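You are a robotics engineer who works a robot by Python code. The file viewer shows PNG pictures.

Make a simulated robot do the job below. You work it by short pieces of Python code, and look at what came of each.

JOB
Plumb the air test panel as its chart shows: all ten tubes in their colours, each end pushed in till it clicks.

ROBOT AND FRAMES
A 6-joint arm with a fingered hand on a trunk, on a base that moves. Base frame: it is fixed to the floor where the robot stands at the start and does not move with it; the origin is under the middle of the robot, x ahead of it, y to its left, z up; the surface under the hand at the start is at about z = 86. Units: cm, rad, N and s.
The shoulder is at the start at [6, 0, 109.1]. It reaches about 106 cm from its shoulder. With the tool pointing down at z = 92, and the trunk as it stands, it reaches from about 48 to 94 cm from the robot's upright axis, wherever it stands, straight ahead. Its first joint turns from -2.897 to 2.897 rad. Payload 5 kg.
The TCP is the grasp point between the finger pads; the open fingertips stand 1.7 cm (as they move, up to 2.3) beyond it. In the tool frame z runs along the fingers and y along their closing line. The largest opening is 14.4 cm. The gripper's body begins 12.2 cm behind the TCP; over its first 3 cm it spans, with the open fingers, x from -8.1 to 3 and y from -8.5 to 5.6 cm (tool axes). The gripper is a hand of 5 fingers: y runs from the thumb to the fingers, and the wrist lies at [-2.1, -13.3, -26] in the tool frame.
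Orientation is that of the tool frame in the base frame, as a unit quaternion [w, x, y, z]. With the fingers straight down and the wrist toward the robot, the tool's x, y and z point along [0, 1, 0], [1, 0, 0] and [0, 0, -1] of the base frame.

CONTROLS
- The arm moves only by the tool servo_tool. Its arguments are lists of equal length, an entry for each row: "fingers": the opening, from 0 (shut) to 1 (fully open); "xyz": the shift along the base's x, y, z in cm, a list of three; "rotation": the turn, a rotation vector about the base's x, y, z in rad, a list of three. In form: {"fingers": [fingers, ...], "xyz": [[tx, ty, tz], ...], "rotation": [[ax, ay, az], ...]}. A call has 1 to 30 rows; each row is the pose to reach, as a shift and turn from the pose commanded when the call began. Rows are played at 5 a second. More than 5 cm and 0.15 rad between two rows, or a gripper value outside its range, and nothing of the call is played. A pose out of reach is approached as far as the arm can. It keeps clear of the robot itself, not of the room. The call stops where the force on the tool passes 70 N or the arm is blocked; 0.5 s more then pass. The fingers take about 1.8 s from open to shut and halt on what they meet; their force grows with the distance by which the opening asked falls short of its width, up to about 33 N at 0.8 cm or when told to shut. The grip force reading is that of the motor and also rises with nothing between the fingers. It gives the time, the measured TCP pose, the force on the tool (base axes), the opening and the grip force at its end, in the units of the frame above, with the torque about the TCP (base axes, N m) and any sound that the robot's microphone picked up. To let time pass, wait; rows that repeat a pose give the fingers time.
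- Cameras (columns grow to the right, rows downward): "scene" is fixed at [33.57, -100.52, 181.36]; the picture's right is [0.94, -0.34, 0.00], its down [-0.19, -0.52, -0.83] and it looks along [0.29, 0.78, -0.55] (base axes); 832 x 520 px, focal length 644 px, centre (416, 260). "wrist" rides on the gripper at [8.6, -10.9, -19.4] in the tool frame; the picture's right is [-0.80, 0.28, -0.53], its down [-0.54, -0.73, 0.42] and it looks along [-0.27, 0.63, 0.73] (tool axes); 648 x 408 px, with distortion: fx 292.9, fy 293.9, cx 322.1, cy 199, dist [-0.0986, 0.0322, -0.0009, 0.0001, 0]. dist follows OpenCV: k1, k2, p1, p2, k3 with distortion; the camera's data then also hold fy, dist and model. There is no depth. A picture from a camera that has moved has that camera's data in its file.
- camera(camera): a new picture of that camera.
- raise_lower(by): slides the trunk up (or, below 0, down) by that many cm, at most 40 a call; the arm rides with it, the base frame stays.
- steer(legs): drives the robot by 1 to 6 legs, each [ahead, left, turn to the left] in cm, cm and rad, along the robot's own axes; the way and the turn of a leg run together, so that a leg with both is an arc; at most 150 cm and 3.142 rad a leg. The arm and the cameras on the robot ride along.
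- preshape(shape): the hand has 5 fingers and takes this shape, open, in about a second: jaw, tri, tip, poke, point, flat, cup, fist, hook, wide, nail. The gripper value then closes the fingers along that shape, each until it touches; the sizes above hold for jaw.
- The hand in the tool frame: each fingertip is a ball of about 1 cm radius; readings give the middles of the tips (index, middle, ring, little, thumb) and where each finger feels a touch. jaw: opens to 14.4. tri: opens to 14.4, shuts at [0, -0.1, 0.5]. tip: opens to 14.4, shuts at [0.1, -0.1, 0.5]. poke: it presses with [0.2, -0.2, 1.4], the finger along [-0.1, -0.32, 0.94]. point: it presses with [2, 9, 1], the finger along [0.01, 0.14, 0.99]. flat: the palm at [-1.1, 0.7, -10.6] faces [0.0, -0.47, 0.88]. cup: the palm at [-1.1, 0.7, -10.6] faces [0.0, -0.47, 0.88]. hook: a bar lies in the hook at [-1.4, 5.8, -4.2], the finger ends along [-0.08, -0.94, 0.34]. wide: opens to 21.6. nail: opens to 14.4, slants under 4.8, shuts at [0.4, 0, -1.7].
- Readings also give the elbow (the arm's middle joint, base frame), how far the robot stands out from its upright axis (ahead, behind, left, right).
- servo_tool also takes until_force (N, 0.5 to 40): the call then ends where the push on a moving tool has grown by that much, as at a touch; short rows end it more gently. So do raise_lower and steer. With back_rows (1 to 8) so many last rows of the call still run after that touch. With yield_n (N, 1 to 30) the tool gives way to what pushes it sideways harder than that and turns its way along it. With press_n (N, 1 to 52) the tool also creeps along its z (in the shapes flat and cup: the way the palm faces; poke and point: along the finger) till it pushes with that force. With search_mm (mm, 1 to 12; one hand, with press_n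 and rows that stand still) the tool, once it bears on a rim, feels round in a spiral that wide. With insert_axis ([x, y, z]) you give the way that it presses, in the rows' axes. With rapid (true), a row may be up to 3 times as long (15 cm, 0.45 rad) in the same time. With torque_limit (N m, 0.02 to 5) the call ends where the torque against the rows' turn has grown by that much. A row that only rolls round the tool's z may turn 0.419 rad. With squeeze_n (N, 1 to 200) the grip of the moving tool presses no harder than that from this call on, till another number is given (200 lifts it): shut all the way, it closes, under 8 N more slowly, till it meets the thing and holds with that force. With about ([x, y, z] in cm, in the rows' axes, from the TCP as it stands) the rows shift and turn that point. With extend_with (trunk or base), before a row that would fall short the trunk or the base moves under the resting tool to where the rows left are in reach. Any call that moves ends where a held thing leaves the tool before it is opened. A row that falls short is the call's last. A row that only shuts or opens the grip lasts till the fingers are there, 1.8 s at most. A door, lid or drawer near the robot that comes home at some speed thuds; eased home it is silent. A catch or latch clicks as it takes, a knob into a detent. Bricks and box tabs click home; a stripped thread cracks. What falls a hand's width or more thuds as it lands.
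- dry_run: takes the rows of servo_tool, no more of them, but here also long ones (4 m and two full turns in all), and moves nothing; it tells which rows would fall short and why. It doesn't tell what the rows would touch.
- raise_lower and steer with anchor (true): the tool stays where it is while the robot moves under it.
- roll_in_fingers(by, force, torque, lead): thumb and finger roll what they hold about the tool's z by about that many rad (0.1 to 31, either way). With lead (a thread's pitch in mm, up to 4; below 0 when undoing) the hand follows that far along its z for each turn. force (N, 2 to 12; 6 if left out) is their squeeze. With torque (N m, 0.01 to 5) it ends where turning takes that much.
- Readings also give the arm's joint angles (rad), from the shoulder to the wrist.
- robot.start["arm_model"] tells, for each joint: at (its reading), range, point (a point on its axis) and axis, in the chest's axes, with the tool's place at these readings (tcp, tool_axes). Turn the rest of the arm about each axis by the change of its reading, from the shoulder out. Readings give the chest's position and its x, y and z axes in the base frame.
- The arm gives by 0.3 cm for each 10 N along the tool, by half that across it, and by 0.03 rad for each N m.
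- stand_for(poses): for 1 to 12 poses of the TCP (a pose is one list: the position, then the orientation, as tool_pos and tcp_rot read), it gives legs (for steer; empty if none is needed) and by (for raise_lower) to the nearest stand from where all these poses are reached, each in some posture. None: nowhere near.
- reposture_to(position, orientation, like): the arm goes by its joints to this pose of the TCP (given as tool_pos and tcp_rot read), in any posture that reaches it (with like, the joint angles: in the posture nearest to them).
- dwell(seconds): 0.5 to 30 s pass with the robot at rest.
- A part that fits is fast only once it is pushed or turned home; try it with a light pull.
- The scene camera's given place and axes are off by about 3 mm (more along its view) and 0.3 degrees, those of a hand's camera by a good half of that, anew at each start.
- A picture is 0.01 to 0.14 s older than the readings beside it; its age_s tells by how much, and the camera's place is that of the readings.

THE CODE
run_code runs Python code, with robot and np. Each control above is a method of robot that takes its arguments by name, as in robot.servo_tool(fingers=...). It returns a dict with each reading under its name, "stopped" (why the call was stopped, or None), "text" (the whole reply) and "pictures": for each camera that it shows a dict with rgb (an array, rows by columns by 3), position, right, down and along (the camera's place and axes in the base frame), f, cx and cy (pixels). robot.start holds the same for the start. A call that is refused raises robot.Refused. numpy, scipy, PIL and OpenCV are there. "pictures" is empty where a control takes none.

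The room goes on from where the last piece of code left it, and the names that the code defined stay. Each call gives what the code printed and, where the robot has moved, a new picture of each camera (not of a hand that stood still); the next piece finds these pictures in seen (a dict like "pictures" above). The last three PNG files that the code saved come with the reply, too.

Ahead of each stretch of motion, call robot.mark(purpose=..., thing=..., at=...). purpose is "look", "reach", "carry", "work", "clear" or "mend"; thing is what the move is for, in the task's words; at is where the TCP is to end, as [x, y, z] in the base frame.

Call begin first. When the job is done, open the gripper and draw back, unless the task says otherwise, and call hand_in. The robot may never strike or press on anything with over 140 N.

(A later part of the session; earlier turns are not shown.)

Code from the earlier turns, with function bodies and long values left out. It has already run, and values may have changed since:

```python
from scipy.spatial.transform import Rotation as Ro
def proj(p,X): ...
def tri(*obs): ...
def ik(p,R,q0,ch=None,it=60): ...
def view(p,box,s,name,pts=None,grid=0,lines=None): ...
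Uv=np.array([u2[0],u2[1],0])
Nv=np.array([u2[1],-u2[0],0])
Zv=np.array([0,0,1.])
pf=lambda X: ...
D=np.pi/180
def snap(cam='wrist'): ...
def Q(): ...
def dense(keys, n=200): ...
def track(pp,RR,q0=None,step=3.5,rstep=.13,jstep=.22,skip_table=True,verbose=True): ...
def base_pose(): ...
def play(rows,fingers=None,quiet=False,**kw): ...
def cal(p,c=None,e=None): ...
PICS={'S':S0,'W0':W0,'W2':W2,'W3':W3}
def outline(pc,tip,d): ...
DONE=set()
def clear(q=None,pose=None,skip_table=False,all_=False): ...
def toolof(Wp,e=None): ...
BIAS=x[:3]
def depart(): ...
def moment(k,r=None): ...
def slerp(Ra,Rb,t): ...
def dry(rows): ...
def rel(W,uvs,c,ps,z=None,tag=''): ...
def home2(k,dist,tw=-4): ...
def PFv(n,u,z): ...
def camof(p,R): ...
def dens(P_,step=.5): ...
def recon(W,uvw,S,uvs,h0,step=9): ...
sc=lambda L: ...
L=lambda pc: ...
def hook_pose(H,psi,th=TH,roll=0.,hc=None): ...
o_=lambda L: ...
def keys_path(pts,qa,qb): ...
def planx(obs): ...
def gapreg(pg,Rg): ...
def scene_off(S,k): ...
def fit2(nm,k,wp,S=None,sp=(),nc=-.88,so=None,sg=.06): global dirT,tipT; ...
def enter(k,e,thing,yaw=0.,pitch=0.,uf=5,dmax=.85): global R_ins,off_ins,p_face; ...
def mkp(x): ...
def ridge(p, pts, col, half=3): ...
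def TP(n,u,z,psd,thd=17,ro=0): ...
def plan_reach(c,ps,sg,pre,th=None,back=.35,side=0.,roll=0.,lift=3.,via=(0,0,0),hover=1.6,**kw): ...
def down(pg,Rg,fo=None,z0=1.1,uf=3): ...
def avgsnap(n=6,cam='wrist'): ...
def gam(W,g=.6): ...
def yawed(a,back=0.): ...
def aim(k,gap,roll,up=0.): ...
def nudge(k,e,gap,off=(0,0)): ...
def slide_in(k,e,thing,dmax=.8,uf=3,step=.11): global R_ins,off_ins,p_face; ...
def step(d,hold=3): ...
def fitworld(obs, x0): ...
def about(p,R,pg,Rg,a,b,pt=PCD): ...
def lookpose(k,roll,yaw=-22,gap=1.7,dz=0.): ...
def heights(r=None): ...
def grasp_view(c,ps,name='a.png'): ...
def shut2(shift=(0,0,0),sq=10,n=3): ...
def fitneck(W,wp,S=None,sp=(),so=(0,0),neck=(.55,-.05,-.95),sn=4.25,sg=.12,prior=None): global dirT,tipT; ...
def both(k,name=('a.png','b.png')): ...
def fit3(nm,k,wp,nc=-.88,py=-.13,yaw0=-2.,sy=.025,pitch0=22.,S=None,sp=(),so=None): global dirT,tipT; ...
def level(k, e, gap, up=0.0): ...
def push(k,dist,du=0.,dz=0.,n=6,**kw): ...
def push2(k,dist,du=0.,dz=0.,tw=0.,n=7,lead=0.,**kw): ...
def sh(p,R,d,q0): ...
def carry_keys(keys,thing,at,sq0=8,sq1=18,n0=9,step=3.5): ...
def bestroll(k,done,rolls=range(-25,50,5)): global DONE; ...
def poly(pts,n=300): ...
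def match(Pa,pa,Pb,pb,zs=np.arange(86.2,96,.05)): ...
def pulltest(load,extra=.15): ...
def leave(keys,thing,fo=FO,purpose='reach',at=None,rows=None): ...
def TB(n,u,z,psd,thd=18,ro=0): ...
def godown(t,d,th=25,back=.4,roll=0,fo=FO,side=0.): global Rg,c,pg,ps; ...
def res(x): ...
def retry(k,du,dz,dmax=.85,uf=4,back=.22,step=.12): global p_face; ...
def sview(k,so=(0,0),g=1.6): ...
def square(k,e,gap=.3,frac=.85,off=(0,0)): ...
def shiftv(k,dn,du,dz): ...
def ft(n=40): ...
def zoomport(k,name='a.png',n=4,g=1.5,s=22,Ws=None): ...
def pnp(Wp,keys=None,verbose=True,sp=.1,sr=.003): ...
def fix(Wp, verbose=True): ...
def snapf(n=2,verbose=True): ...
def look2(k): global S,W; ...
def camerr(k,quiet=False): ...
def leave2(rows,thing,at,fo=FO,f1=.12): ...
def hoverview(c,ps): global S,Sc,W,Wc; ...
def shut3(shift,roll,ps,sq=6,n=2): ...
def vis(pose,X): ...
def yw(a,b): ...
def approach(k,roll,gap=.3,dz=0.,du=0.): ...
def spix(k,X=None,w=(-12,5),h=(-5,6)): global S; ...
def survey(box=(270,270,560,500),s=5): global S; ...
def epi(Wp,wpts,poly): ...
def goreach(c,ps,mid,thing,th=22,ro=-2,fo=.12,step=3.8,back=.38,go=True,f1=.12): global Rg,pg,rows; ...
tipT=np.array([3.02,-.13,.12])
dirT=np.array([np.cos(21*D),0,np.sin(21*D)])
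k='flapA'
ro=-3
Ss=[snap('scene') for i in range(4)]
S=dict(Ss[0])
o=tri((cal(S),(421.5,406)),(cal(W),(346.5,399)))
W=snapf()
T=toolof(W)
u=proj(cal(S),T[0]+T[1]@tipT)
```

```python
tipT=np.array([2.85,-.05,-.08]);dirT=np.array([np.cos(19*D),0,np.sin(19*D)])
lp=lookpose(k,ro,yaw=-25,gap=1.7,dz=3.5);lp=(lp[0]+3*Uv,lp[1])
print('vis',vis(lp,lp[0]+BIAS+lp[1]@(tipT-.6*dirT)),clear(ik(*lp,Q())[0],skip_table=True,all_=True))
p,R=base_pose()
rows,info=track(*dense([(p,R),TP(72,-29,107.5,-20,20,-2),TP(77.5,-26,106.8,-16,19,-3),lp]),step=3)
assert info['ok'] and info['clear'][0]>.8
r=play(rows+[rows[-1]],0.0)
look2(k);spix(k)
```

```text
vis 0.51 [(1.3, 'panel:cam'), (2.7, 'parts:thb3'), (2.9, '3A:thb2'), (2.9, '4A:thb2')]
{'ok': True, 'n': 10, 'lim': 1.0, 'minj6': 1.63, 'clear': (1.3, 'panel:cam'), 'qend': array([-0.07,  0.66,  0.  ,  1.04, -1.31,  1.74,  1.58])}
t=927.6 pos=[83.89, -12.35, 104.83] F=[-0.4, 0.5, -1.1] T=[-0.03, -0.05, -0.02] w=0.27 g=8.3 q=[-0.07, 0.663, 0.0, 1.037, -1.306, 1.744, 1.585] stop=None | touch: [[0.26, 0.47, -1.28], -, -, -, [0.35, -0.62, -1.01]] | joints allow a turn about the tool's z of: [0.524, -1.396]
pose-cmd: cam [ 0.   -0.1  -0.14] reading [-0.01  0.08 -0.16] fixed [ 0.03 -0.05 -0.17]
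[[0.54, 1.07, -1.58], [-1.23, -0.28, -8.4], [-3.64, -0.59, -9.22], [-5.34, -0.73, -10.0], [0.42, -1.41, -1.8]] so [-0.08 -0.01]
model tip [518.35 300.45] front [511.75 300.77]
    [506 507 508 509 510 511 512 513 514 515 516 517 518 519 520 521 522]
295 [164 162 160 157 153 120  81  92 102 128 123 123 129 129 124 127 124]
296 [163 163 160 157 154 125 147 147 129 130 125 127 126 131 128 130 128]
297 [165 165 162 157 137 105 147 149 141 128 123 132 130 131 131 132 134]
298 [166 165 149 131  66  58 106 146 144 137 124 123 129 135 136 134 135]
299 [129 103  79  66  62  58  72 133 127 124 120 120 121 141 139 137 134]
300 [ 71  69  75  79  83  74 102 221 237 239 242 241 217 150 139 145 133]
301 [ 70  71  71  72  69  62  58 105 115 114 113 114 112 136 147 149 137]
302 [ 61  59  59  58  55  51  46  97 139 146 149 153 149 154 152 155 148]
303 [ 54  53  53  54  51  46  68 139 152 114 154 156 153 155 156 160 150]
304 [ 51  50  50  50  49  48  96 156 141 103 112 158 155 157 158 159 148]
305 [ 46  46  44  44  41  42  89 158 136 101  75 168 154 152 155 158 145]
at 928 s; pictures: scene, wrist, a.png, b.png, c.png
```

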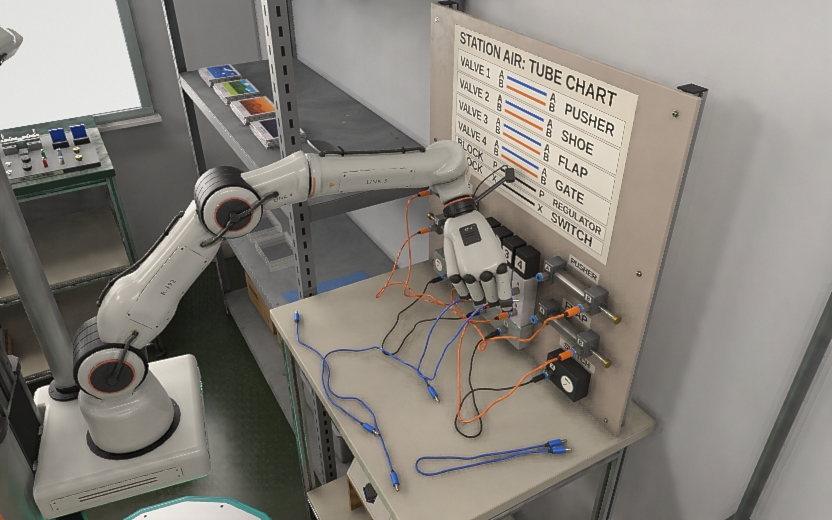

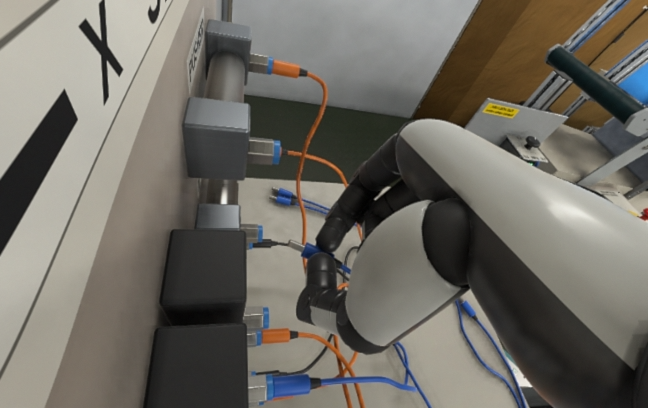

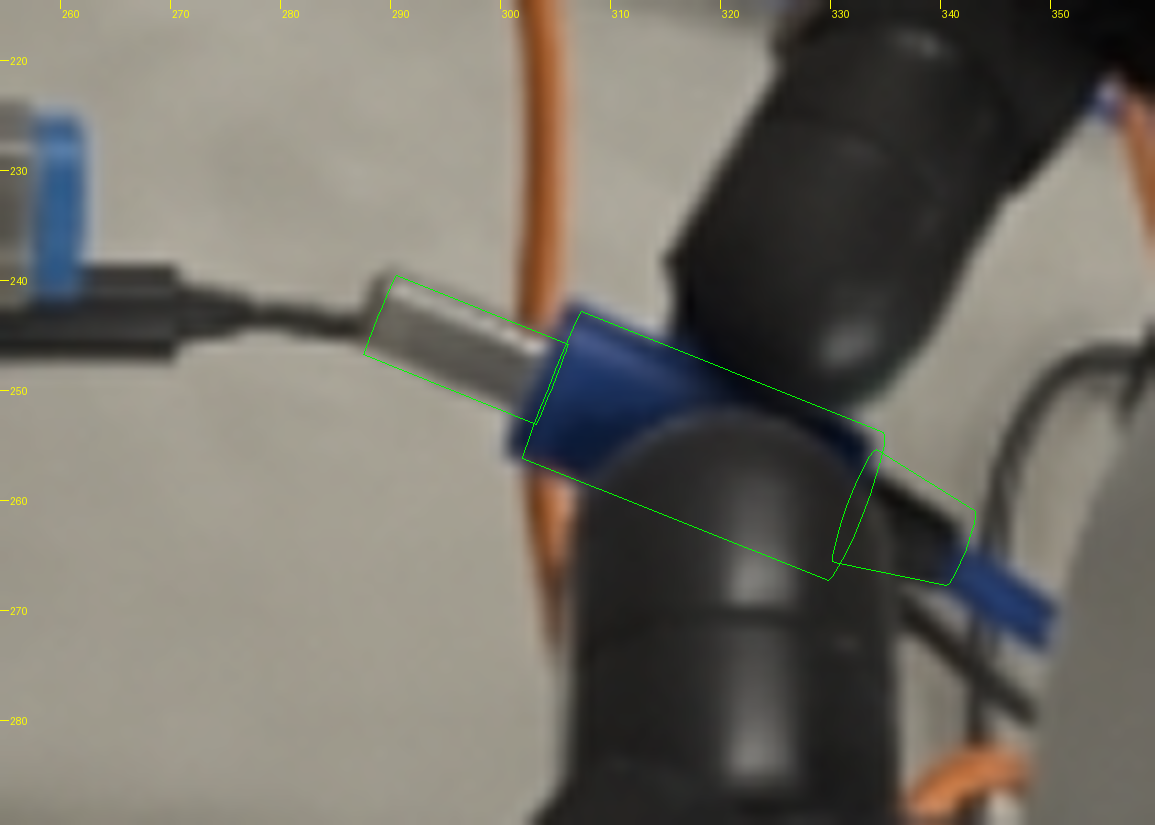

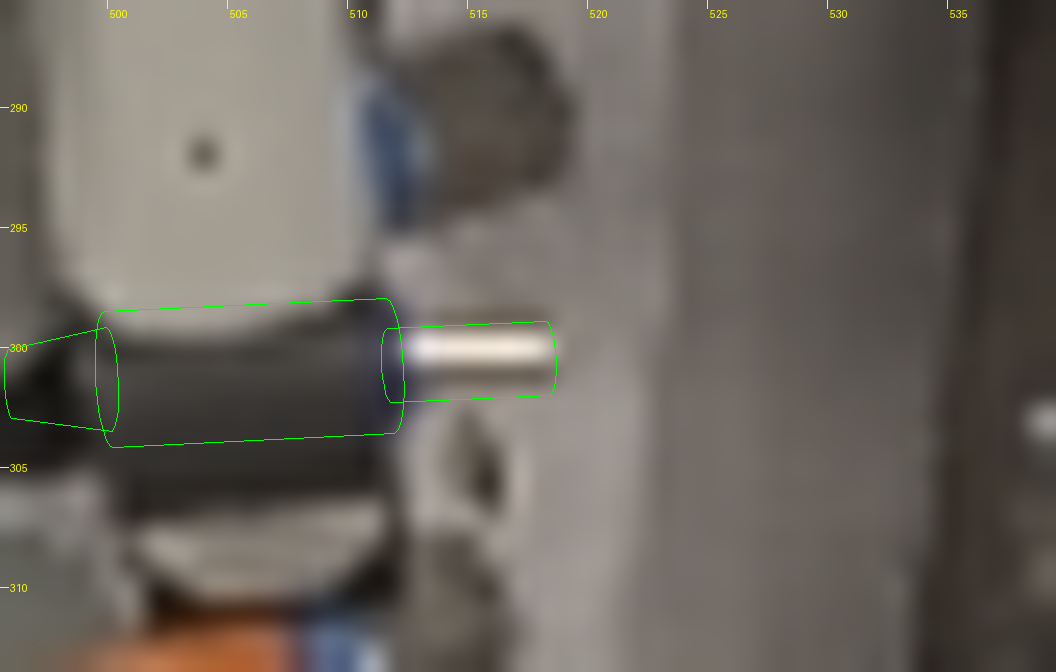

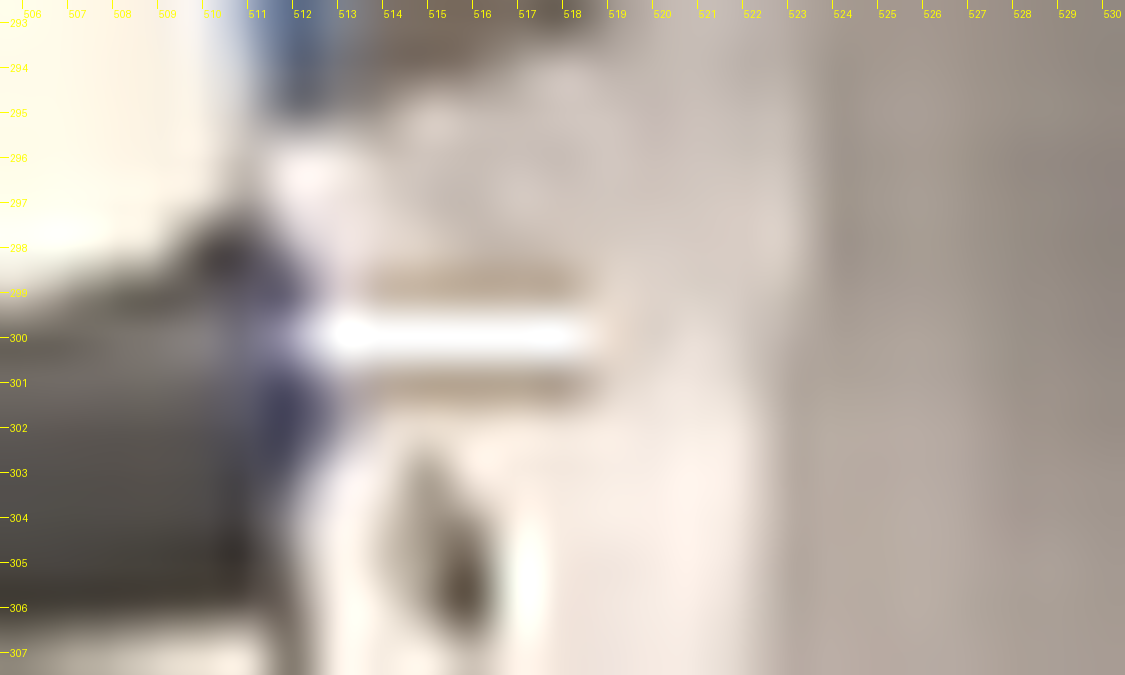

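```python
wp=[(0,(288.5,242.3)),(1.3,(303.5,248.8)),(4.4,(340.6,265.0))]
fit3('a',k,wp,sy=.08,S=S,sp=[(0,(518.8,299.9)),(.65,(515.5,300.05)),(1.3,(512.2,300.3))],py=-.17,nc=-1.05,pitch0=18,yaw0=2,so=(.05,-.1))
def approach2(k,roll,plan,gap=.3,du=0.,dz=0.,go=True):
    p,R=base_pose();pe,Re=aim(k,gap,roll);pe=pe+dz*Zv+du*Uv;qf=ik(*aim(k,-1.6,roll),Q())[0];print('at full depth',qf.round(2),clear(qf,skip_table=True,all_=True))
    t1=pe+Re@tipT;rv=Ro.from_matrix(Re@R.T).as_rotvec();keys=[(p,R)]
    for a,g,u_,z_ in plan+[(1,gap,0,0)]:
        Ri=Ro.from_rotvec(rv*a).as_matrix()@R;keys.append((t1-(g-gap)*Nv+u_*Uv+z_*Zv-Ri@tipT,Ri))
    rows,info=track(*dense(keys),step=1.3,rstep=.11)
    if go:
        assert info['ok'] and info['lim']>0 and info['clear'][0]>.3
        r=play(rows+[rows[-1]],0.0);print(r['fingertips']);return camerr(k)
approach2(k,-3,[(.65,1.2,2.6,3.0),(1,.75,1.5,1.9),(1,.5,.35,.45)],go=False)
for ro in (-8,-3,3): print(ro,clear(ik(*aim(k,-1.6,ro),Q())[0],skip_table=True,all_=True))
```

```text
tip [ 2.96 -0.04 -0.13] pitch,yaw [19.18  2.06] pinch [ 0.34 -0.14 -1.05] res [-0.6 -0.2  0.6  0.5  0.1  0.3  0.3  0.3  0.2  0.   0.1 -0.5  0.1  0.6 -0.3  0.1  0. ]
model px tip [288.26 242.21] front [303.73 249.02] end [340.64 265.11]
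tip rel port (n,u,z) [-1.59  2.9   3.41] dir yaw,pitch [-27.28  -0.07]
at full depth [ 0.06  0.56  0.    1.29 -1.05  1.09  1.48] [(2.3, '4A:thb2'), (2.4, 'parts:idx'), (2.5, 'pushA:palm1'), (3.1, 'flapA:idx2')]
{'ok': True, 'n': 9, 'lim': 1.0, 'minj6': 1.06, 'clear': (1.3, 'panel:cam'), 'qend': array([ 0.07,  0.5 ,  0.  ,  1.37, -1.06,  1.06,  1.51])}
-8 [(2.3, '4A:thb2'), (2.4, 'parts:idx'), (2.7, 'pushA:palm1'), (3.1, 'flapA:idx2')]
-3 [(2.3, '4A:thb2'), (2.4, 'parts:idx'), (2.5, 'pushA:palm1'), (3.1, 'flapA:idx2')]
3 [(2.3, 'pushA:palm1'), (2.4, '4A:thb2'), (2.4, 'parts:idx'), (3.1, 'flapA:idx2')]
at 928 s; pictures: b.png, a.png
```

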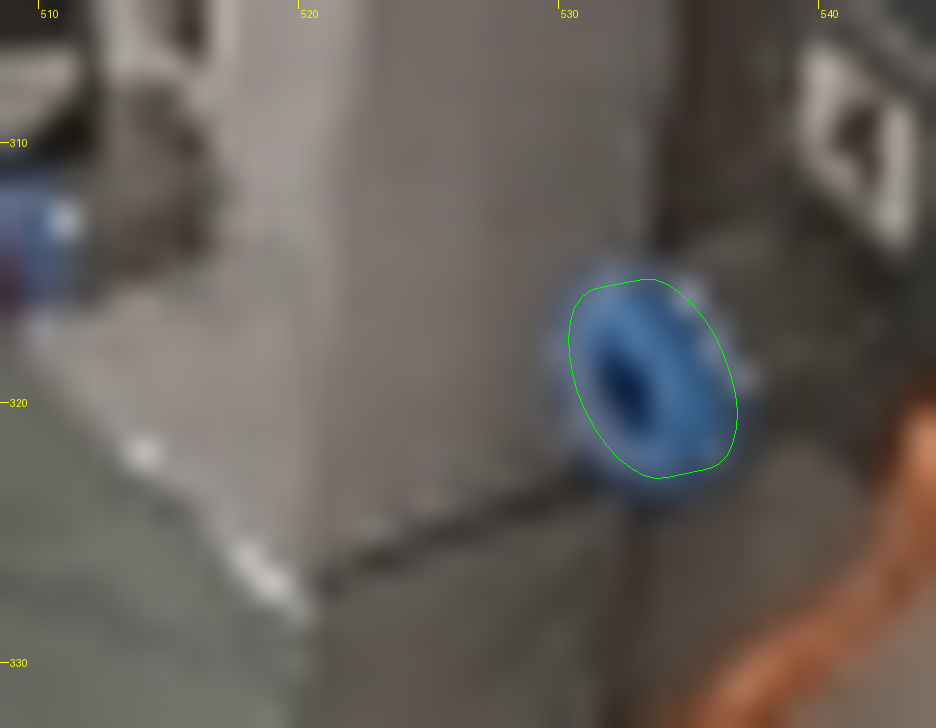

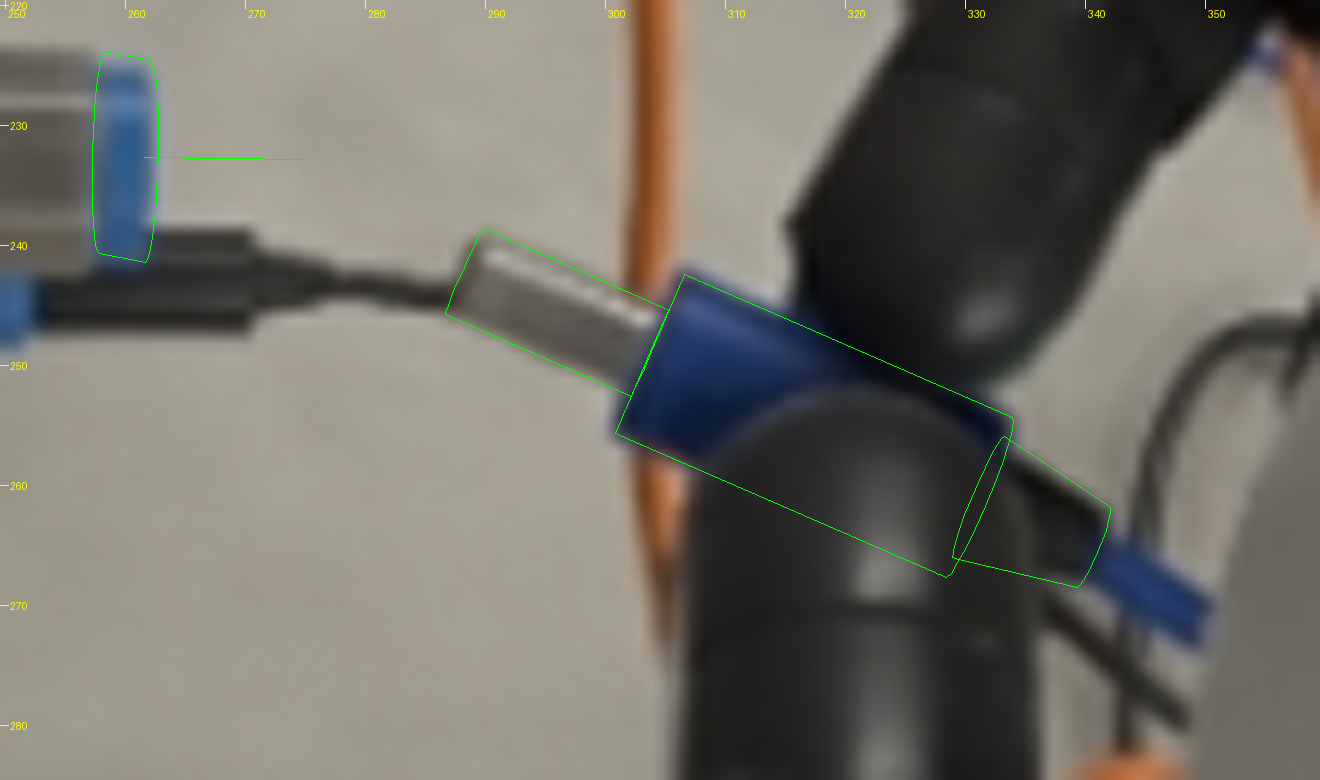

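```python
robot.mark(purpose='work',thing='blue tube end into FLAP A',at=aim(k,-1.3,-3)[0].tolist())
e,W=approach2(k,-3,[(.65,1.2,2.6,3.0),(1,.75,1.5,1.9),(1,.5,.35,.45)],dz=.05)
zoomport(k,'c.png',n=2);sview(k);
```

```text
at full depth [ 0.06  0.56  0.    1.29 -1.05  1.09  1.48] [(2.3, '4A:thb2'), (2.4, 'parts:idx'), (2.5, 'pushA:palm1'), (3.1, 'flapA:idx2')]
{'ok': True, 'n': 9, 'lim': 1.0, 'minj6': 1.06, 'clear': (1.3, 'panel:cam'), 'qend': array([ 0.07,  0.5 ,  0.  ,  1.37, -1.06,  1.06,  1.51])}
t=930.3 pos=[85.49, -16.49, 101.31] F=[-0.1, 0.5, 0.1] T=[0.0, 0.01, -0.01] w=0.21 g=8.4 q=[0.068, 0.497, 0.0, 1.381, -1.059, 1.052, 1.51] stop=None | touch: [[0.37, 0.34, -1.07], -, -, -, [0.2, -0.58, -1.0]] | joints allow a turn about the tool's z of: [0.873, -0.698]
[[0.49, 1.12, -1.53], [-1.23, -0.25, -8.25], [-3.64, -0.59, -9.22], [-5.34, -0.73, -10.0], [0.42, -1.41, -1.8]]
pose-cmd: cam [-0.11 -0.06 -0.04] reading [-0.22 -0.03 -0.14] fixed [-0.13 -0.11 -0.13]
tip rel port [-0.43 -0.11 -0.07] yaw,pitch [0.  0.1]
px/cm 13.0 image-down per cm u,z [11.6, -7.1]
at 932 s; pictures: scene, wrist, a.png, c.png, b.png
```

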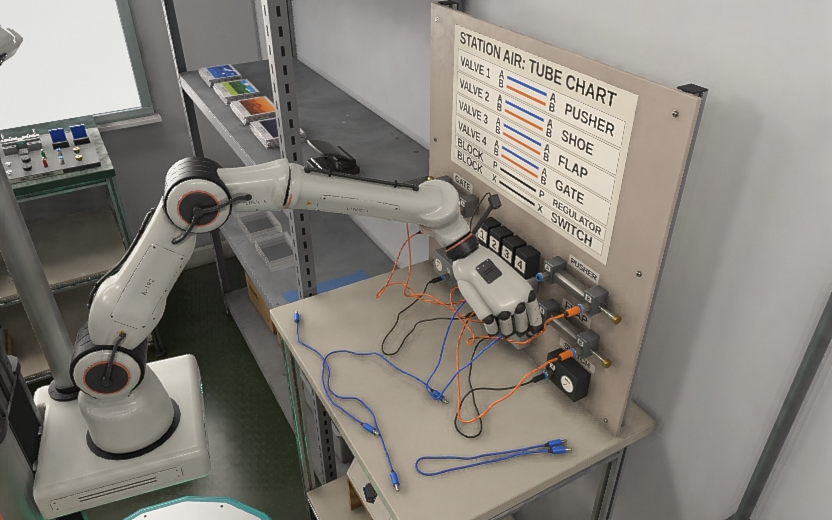

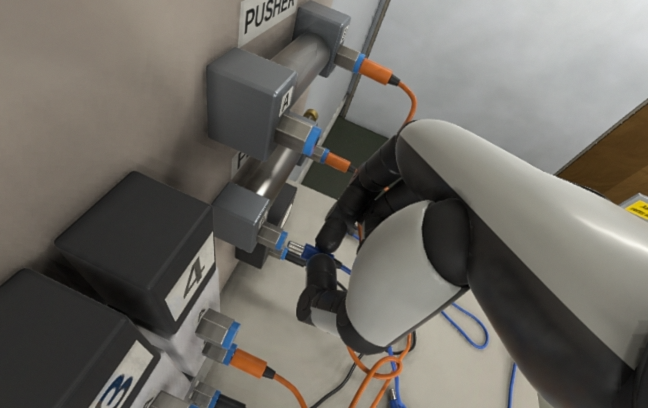

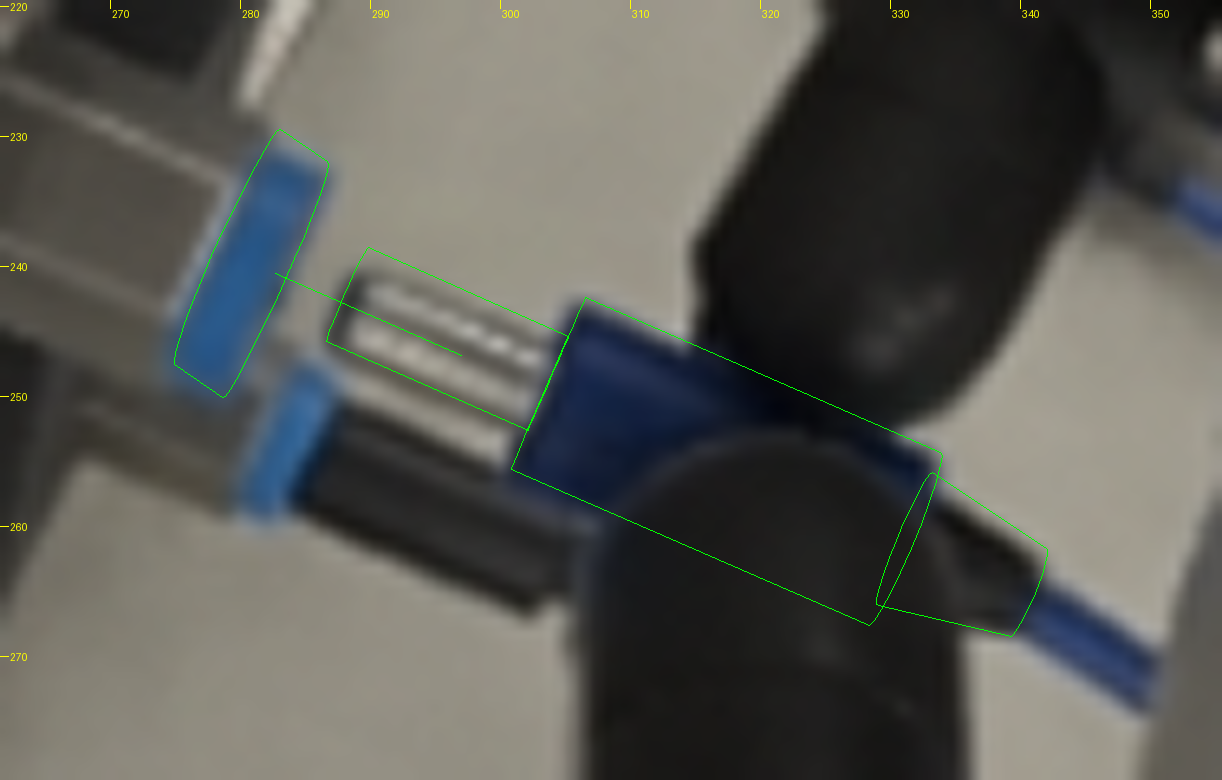

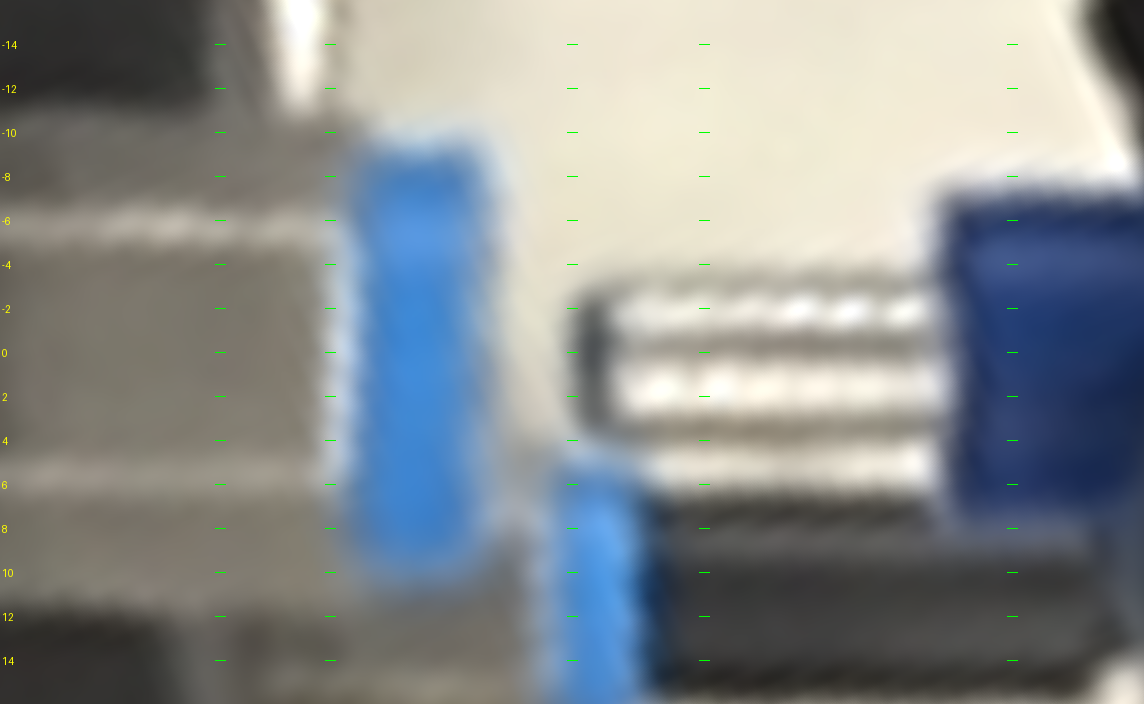

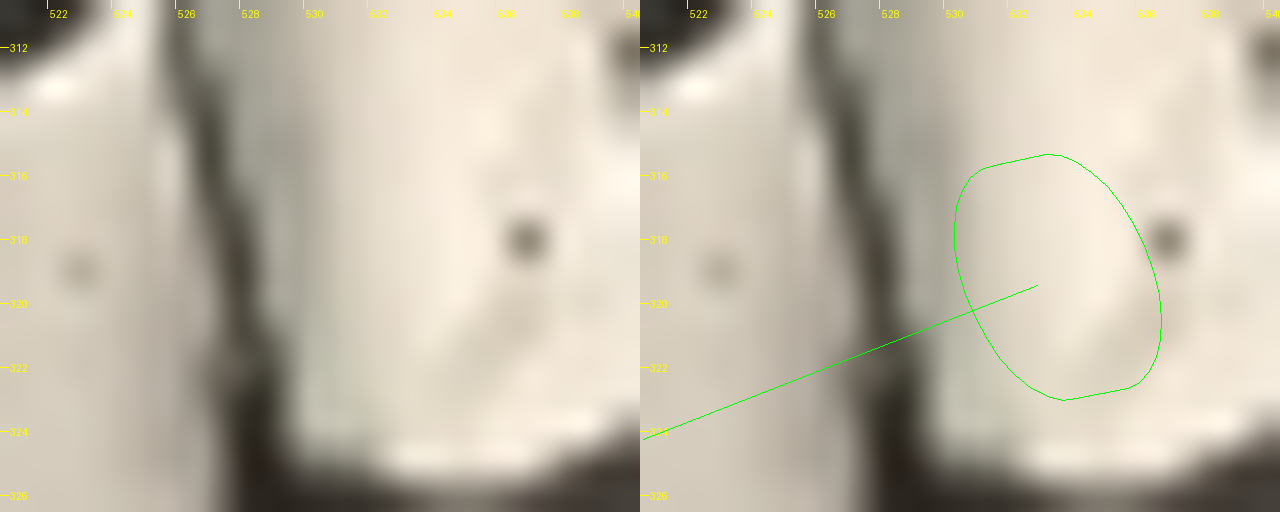

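```python
e=np.array([-.38,-.06,-.08])
r,dep=slide_in(k,e,'blue tube end into FLAP A',dmax=.55,uf=3,step=.12)
e2,W=camerr(k);zoomport(k,'c.png',n=2)
```

```text
depth [ 0.41 -0.08  0.1 ] F [-2.2 -0.9  0.5] w 0.18 g 13.7 stop stopped in row 7:  of 7 heard None [[0.24, 0.34, -0.93], None, None, None, [0.01, -0.6, -0.84]]
pose-cmd: cam [ 0.12  0.19 -0.1 ] reading [0. 0. 0.] fixed [ 0.03  0.13 -0.08]
tip rel port [0.3  0.08 0.01] yaw,pitch [-0.1  0. ]
px/cm 13.0 image-down per cm u,z [11.5, -7.1]
at 934 s; pictures: scene, wrist, a.png, c.png
```

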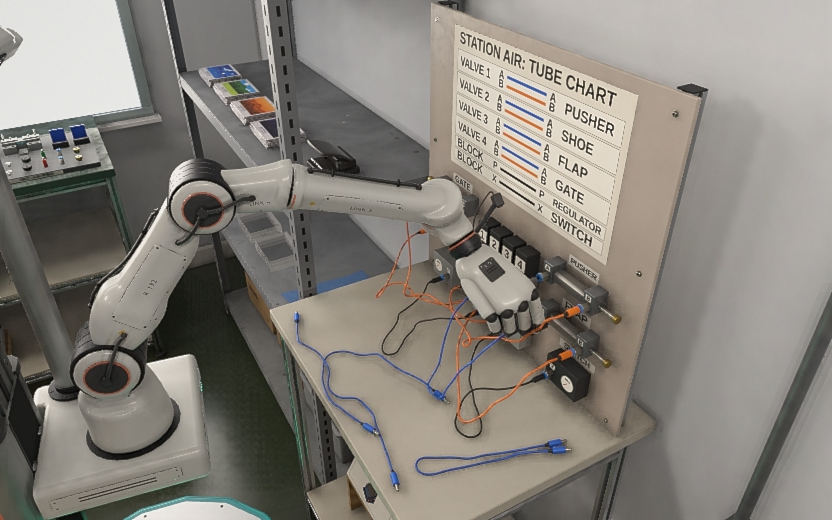

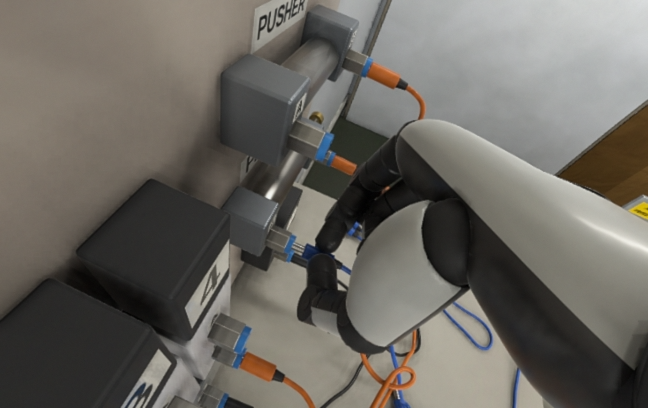

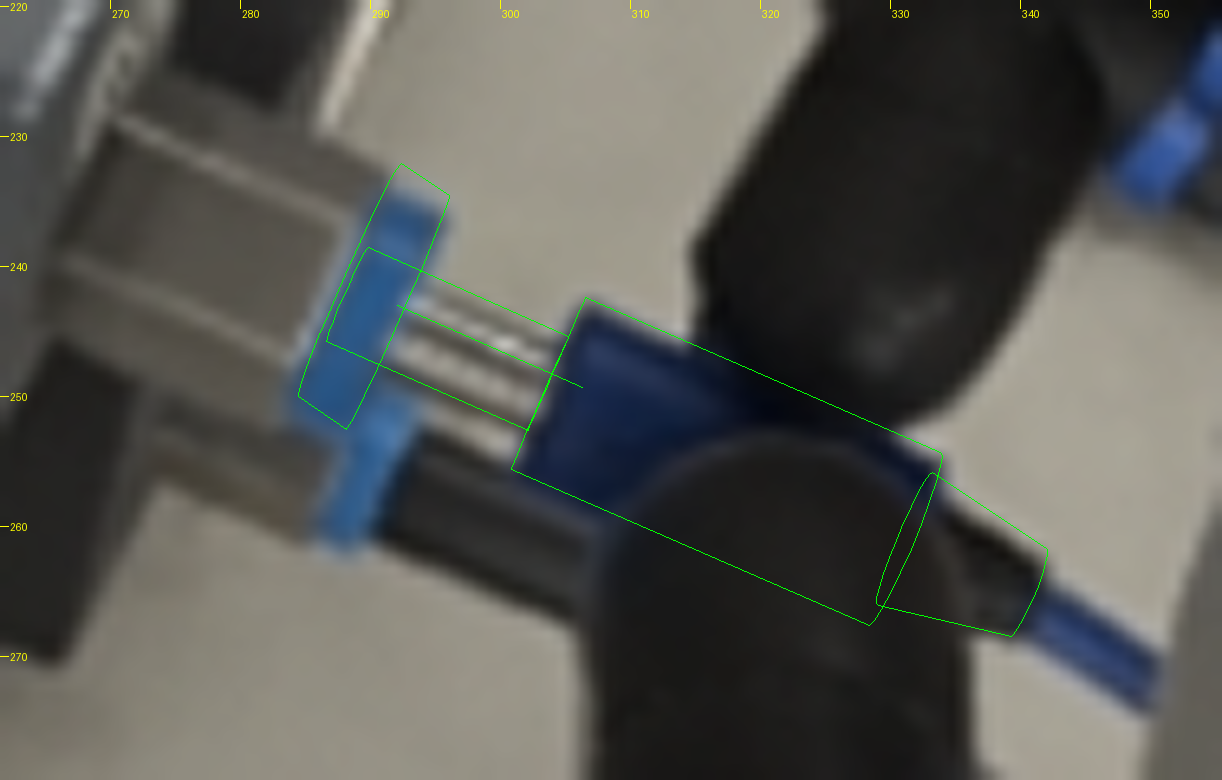

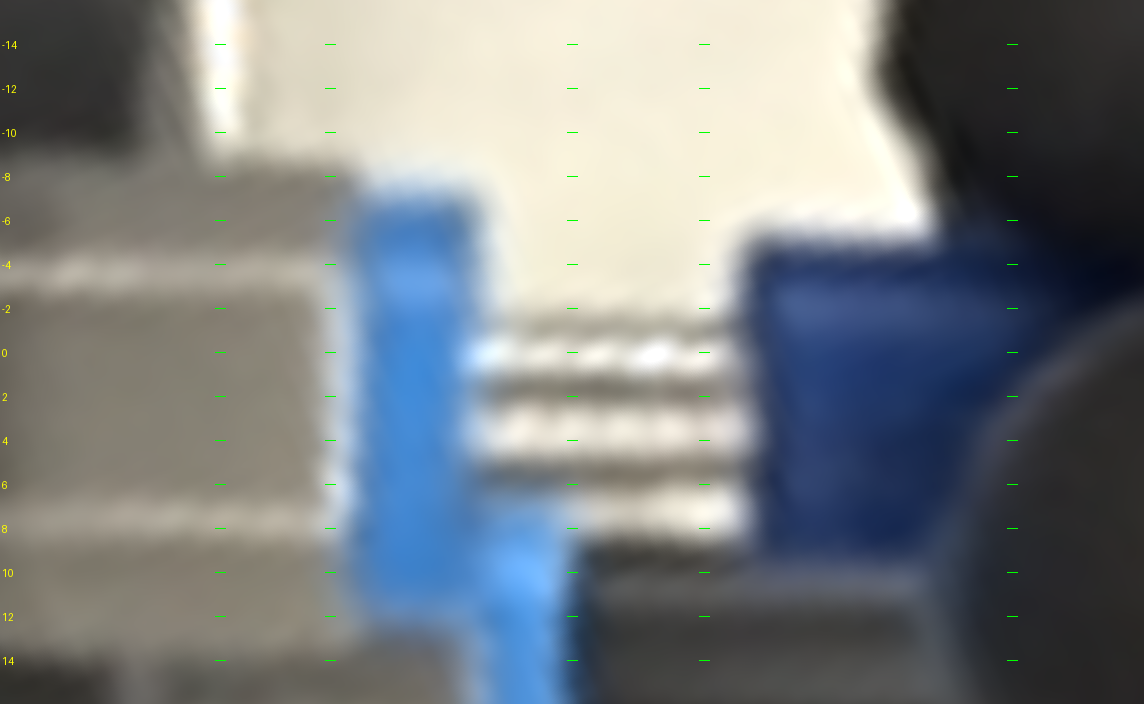

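```python
r,F=push2(k,1.55,du=.03,dz=.18,tw=-2,n=7,squeeze_n=200)
print(r['fingertips']);moment(k)
e2,W=camerr(k);zoomport(k,'c.png',n=2)
```

```text
t=935.8 pos=[87.43, -16.2, 101.58] F=[-11.8, -0.8, -0.2] T=[-0.04, -0.09, -0.06] w=0.09 g=32.5 q=[0.051, 0.571, 0.0, 1.264, -1.072, 1.136, 1.489] stop=None | touch: [[0.24, 0.48, -0.95], -, -, -, [0.05, -0.61, -0.91]] | joints allow a turn about the tool's z of: [0.698, -0.873] | heard: snap
hand depth [ 1.58 -0.09  0.19] F [-11.8   1.2  -0.2] HEARD snap
[[0.49, 1.12, -1.53], [-1.23, -0.25, -8.25], [-3.64, -0.59, -9.22], [-5.28, -0.76, -10.02], [-0.01, -1.33, -1.77]]
F [-11.77   1.15  -0.2 ] M at hole (n,u,z) [-0.04  0.02 -0.11]
pose-cmd: cam [0.04 0.14 0.01] reading [0. 0. 0.] fixed [ 0.07  0.13 -0.05]
tip rel port [ 1.52 -0.03  0.13] yaw,pitch [-2.1  0. ]
px/cm 12.9 image-down per cm u,z [11.5, -7.0]
at 936 s; pictures: scene, wrist, a.png, c.png
```

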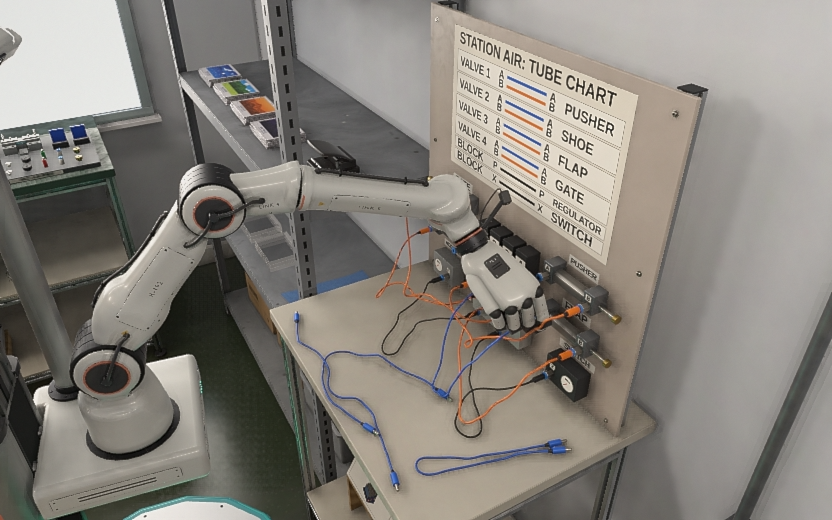

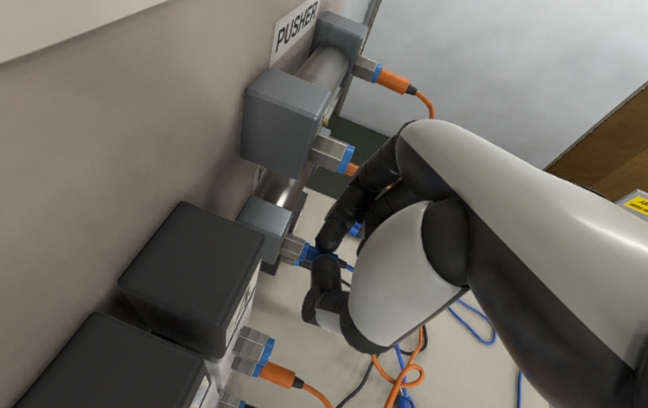

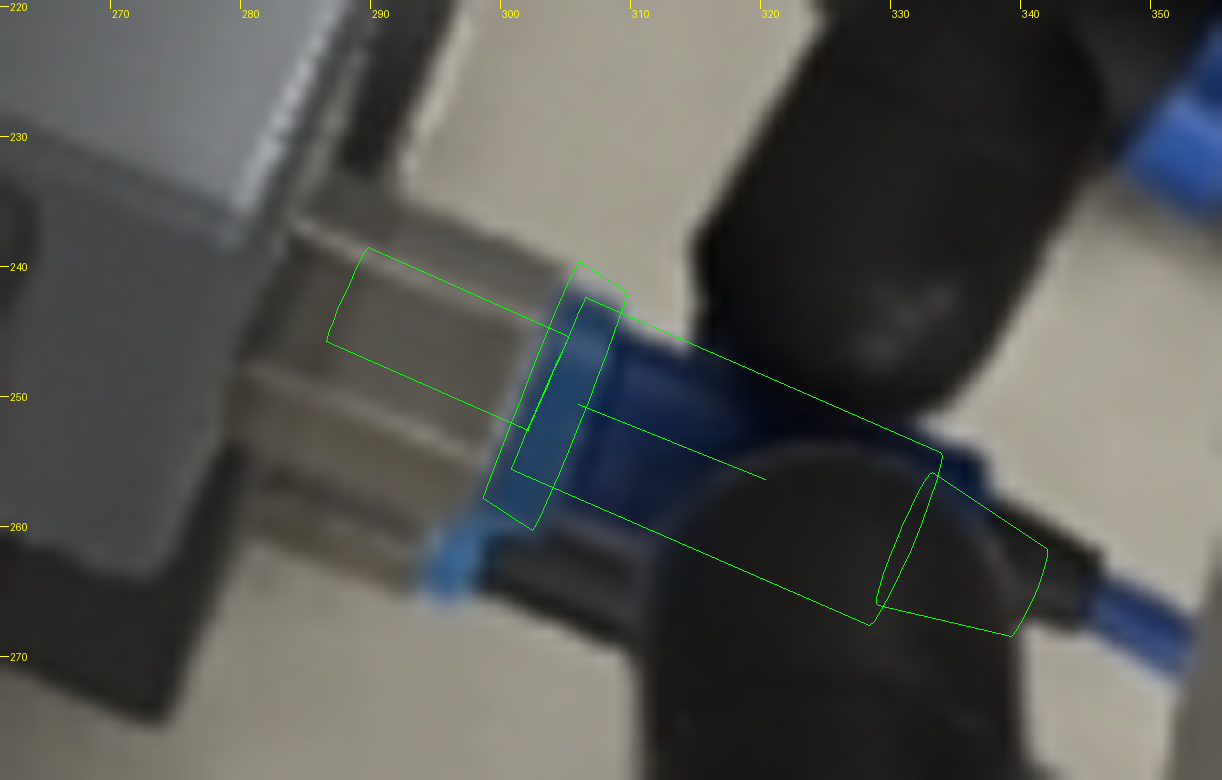

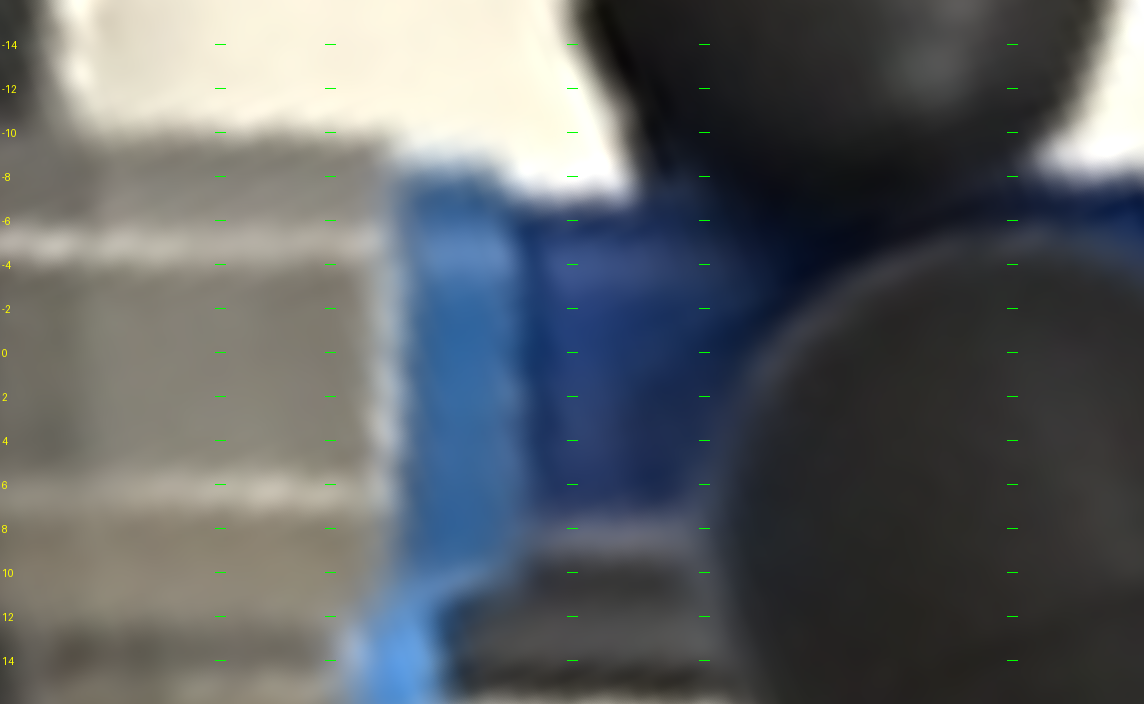

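```python
DONE.add(k)
F=pulltest(11.8,extra=.25)
survey();view(S,(410,365,470,415),20,'a.png',None,5)
```

```text
t=936.9 pos=[87.37, -15.96, 101.62] F=[6.5, 1.5, -1.8] T=[-0.02, 0.09, 0.0] w=0.03 g=33.5 q=[0.052, 0.557, 0.0, 1.283, -1.072, 1.124, 1.492] stop=None | touch: [[0.2, 0.42, -0.9], -, -, -, [0.18, -0.57, -1.02]] | joints allow a turn about the tool's z of: [0.698, -0.873]
pull F [ 6.7  0.4 -1.8] None
at 937 s; pictures: scene, wrist, b.png, c.png, a.png
```

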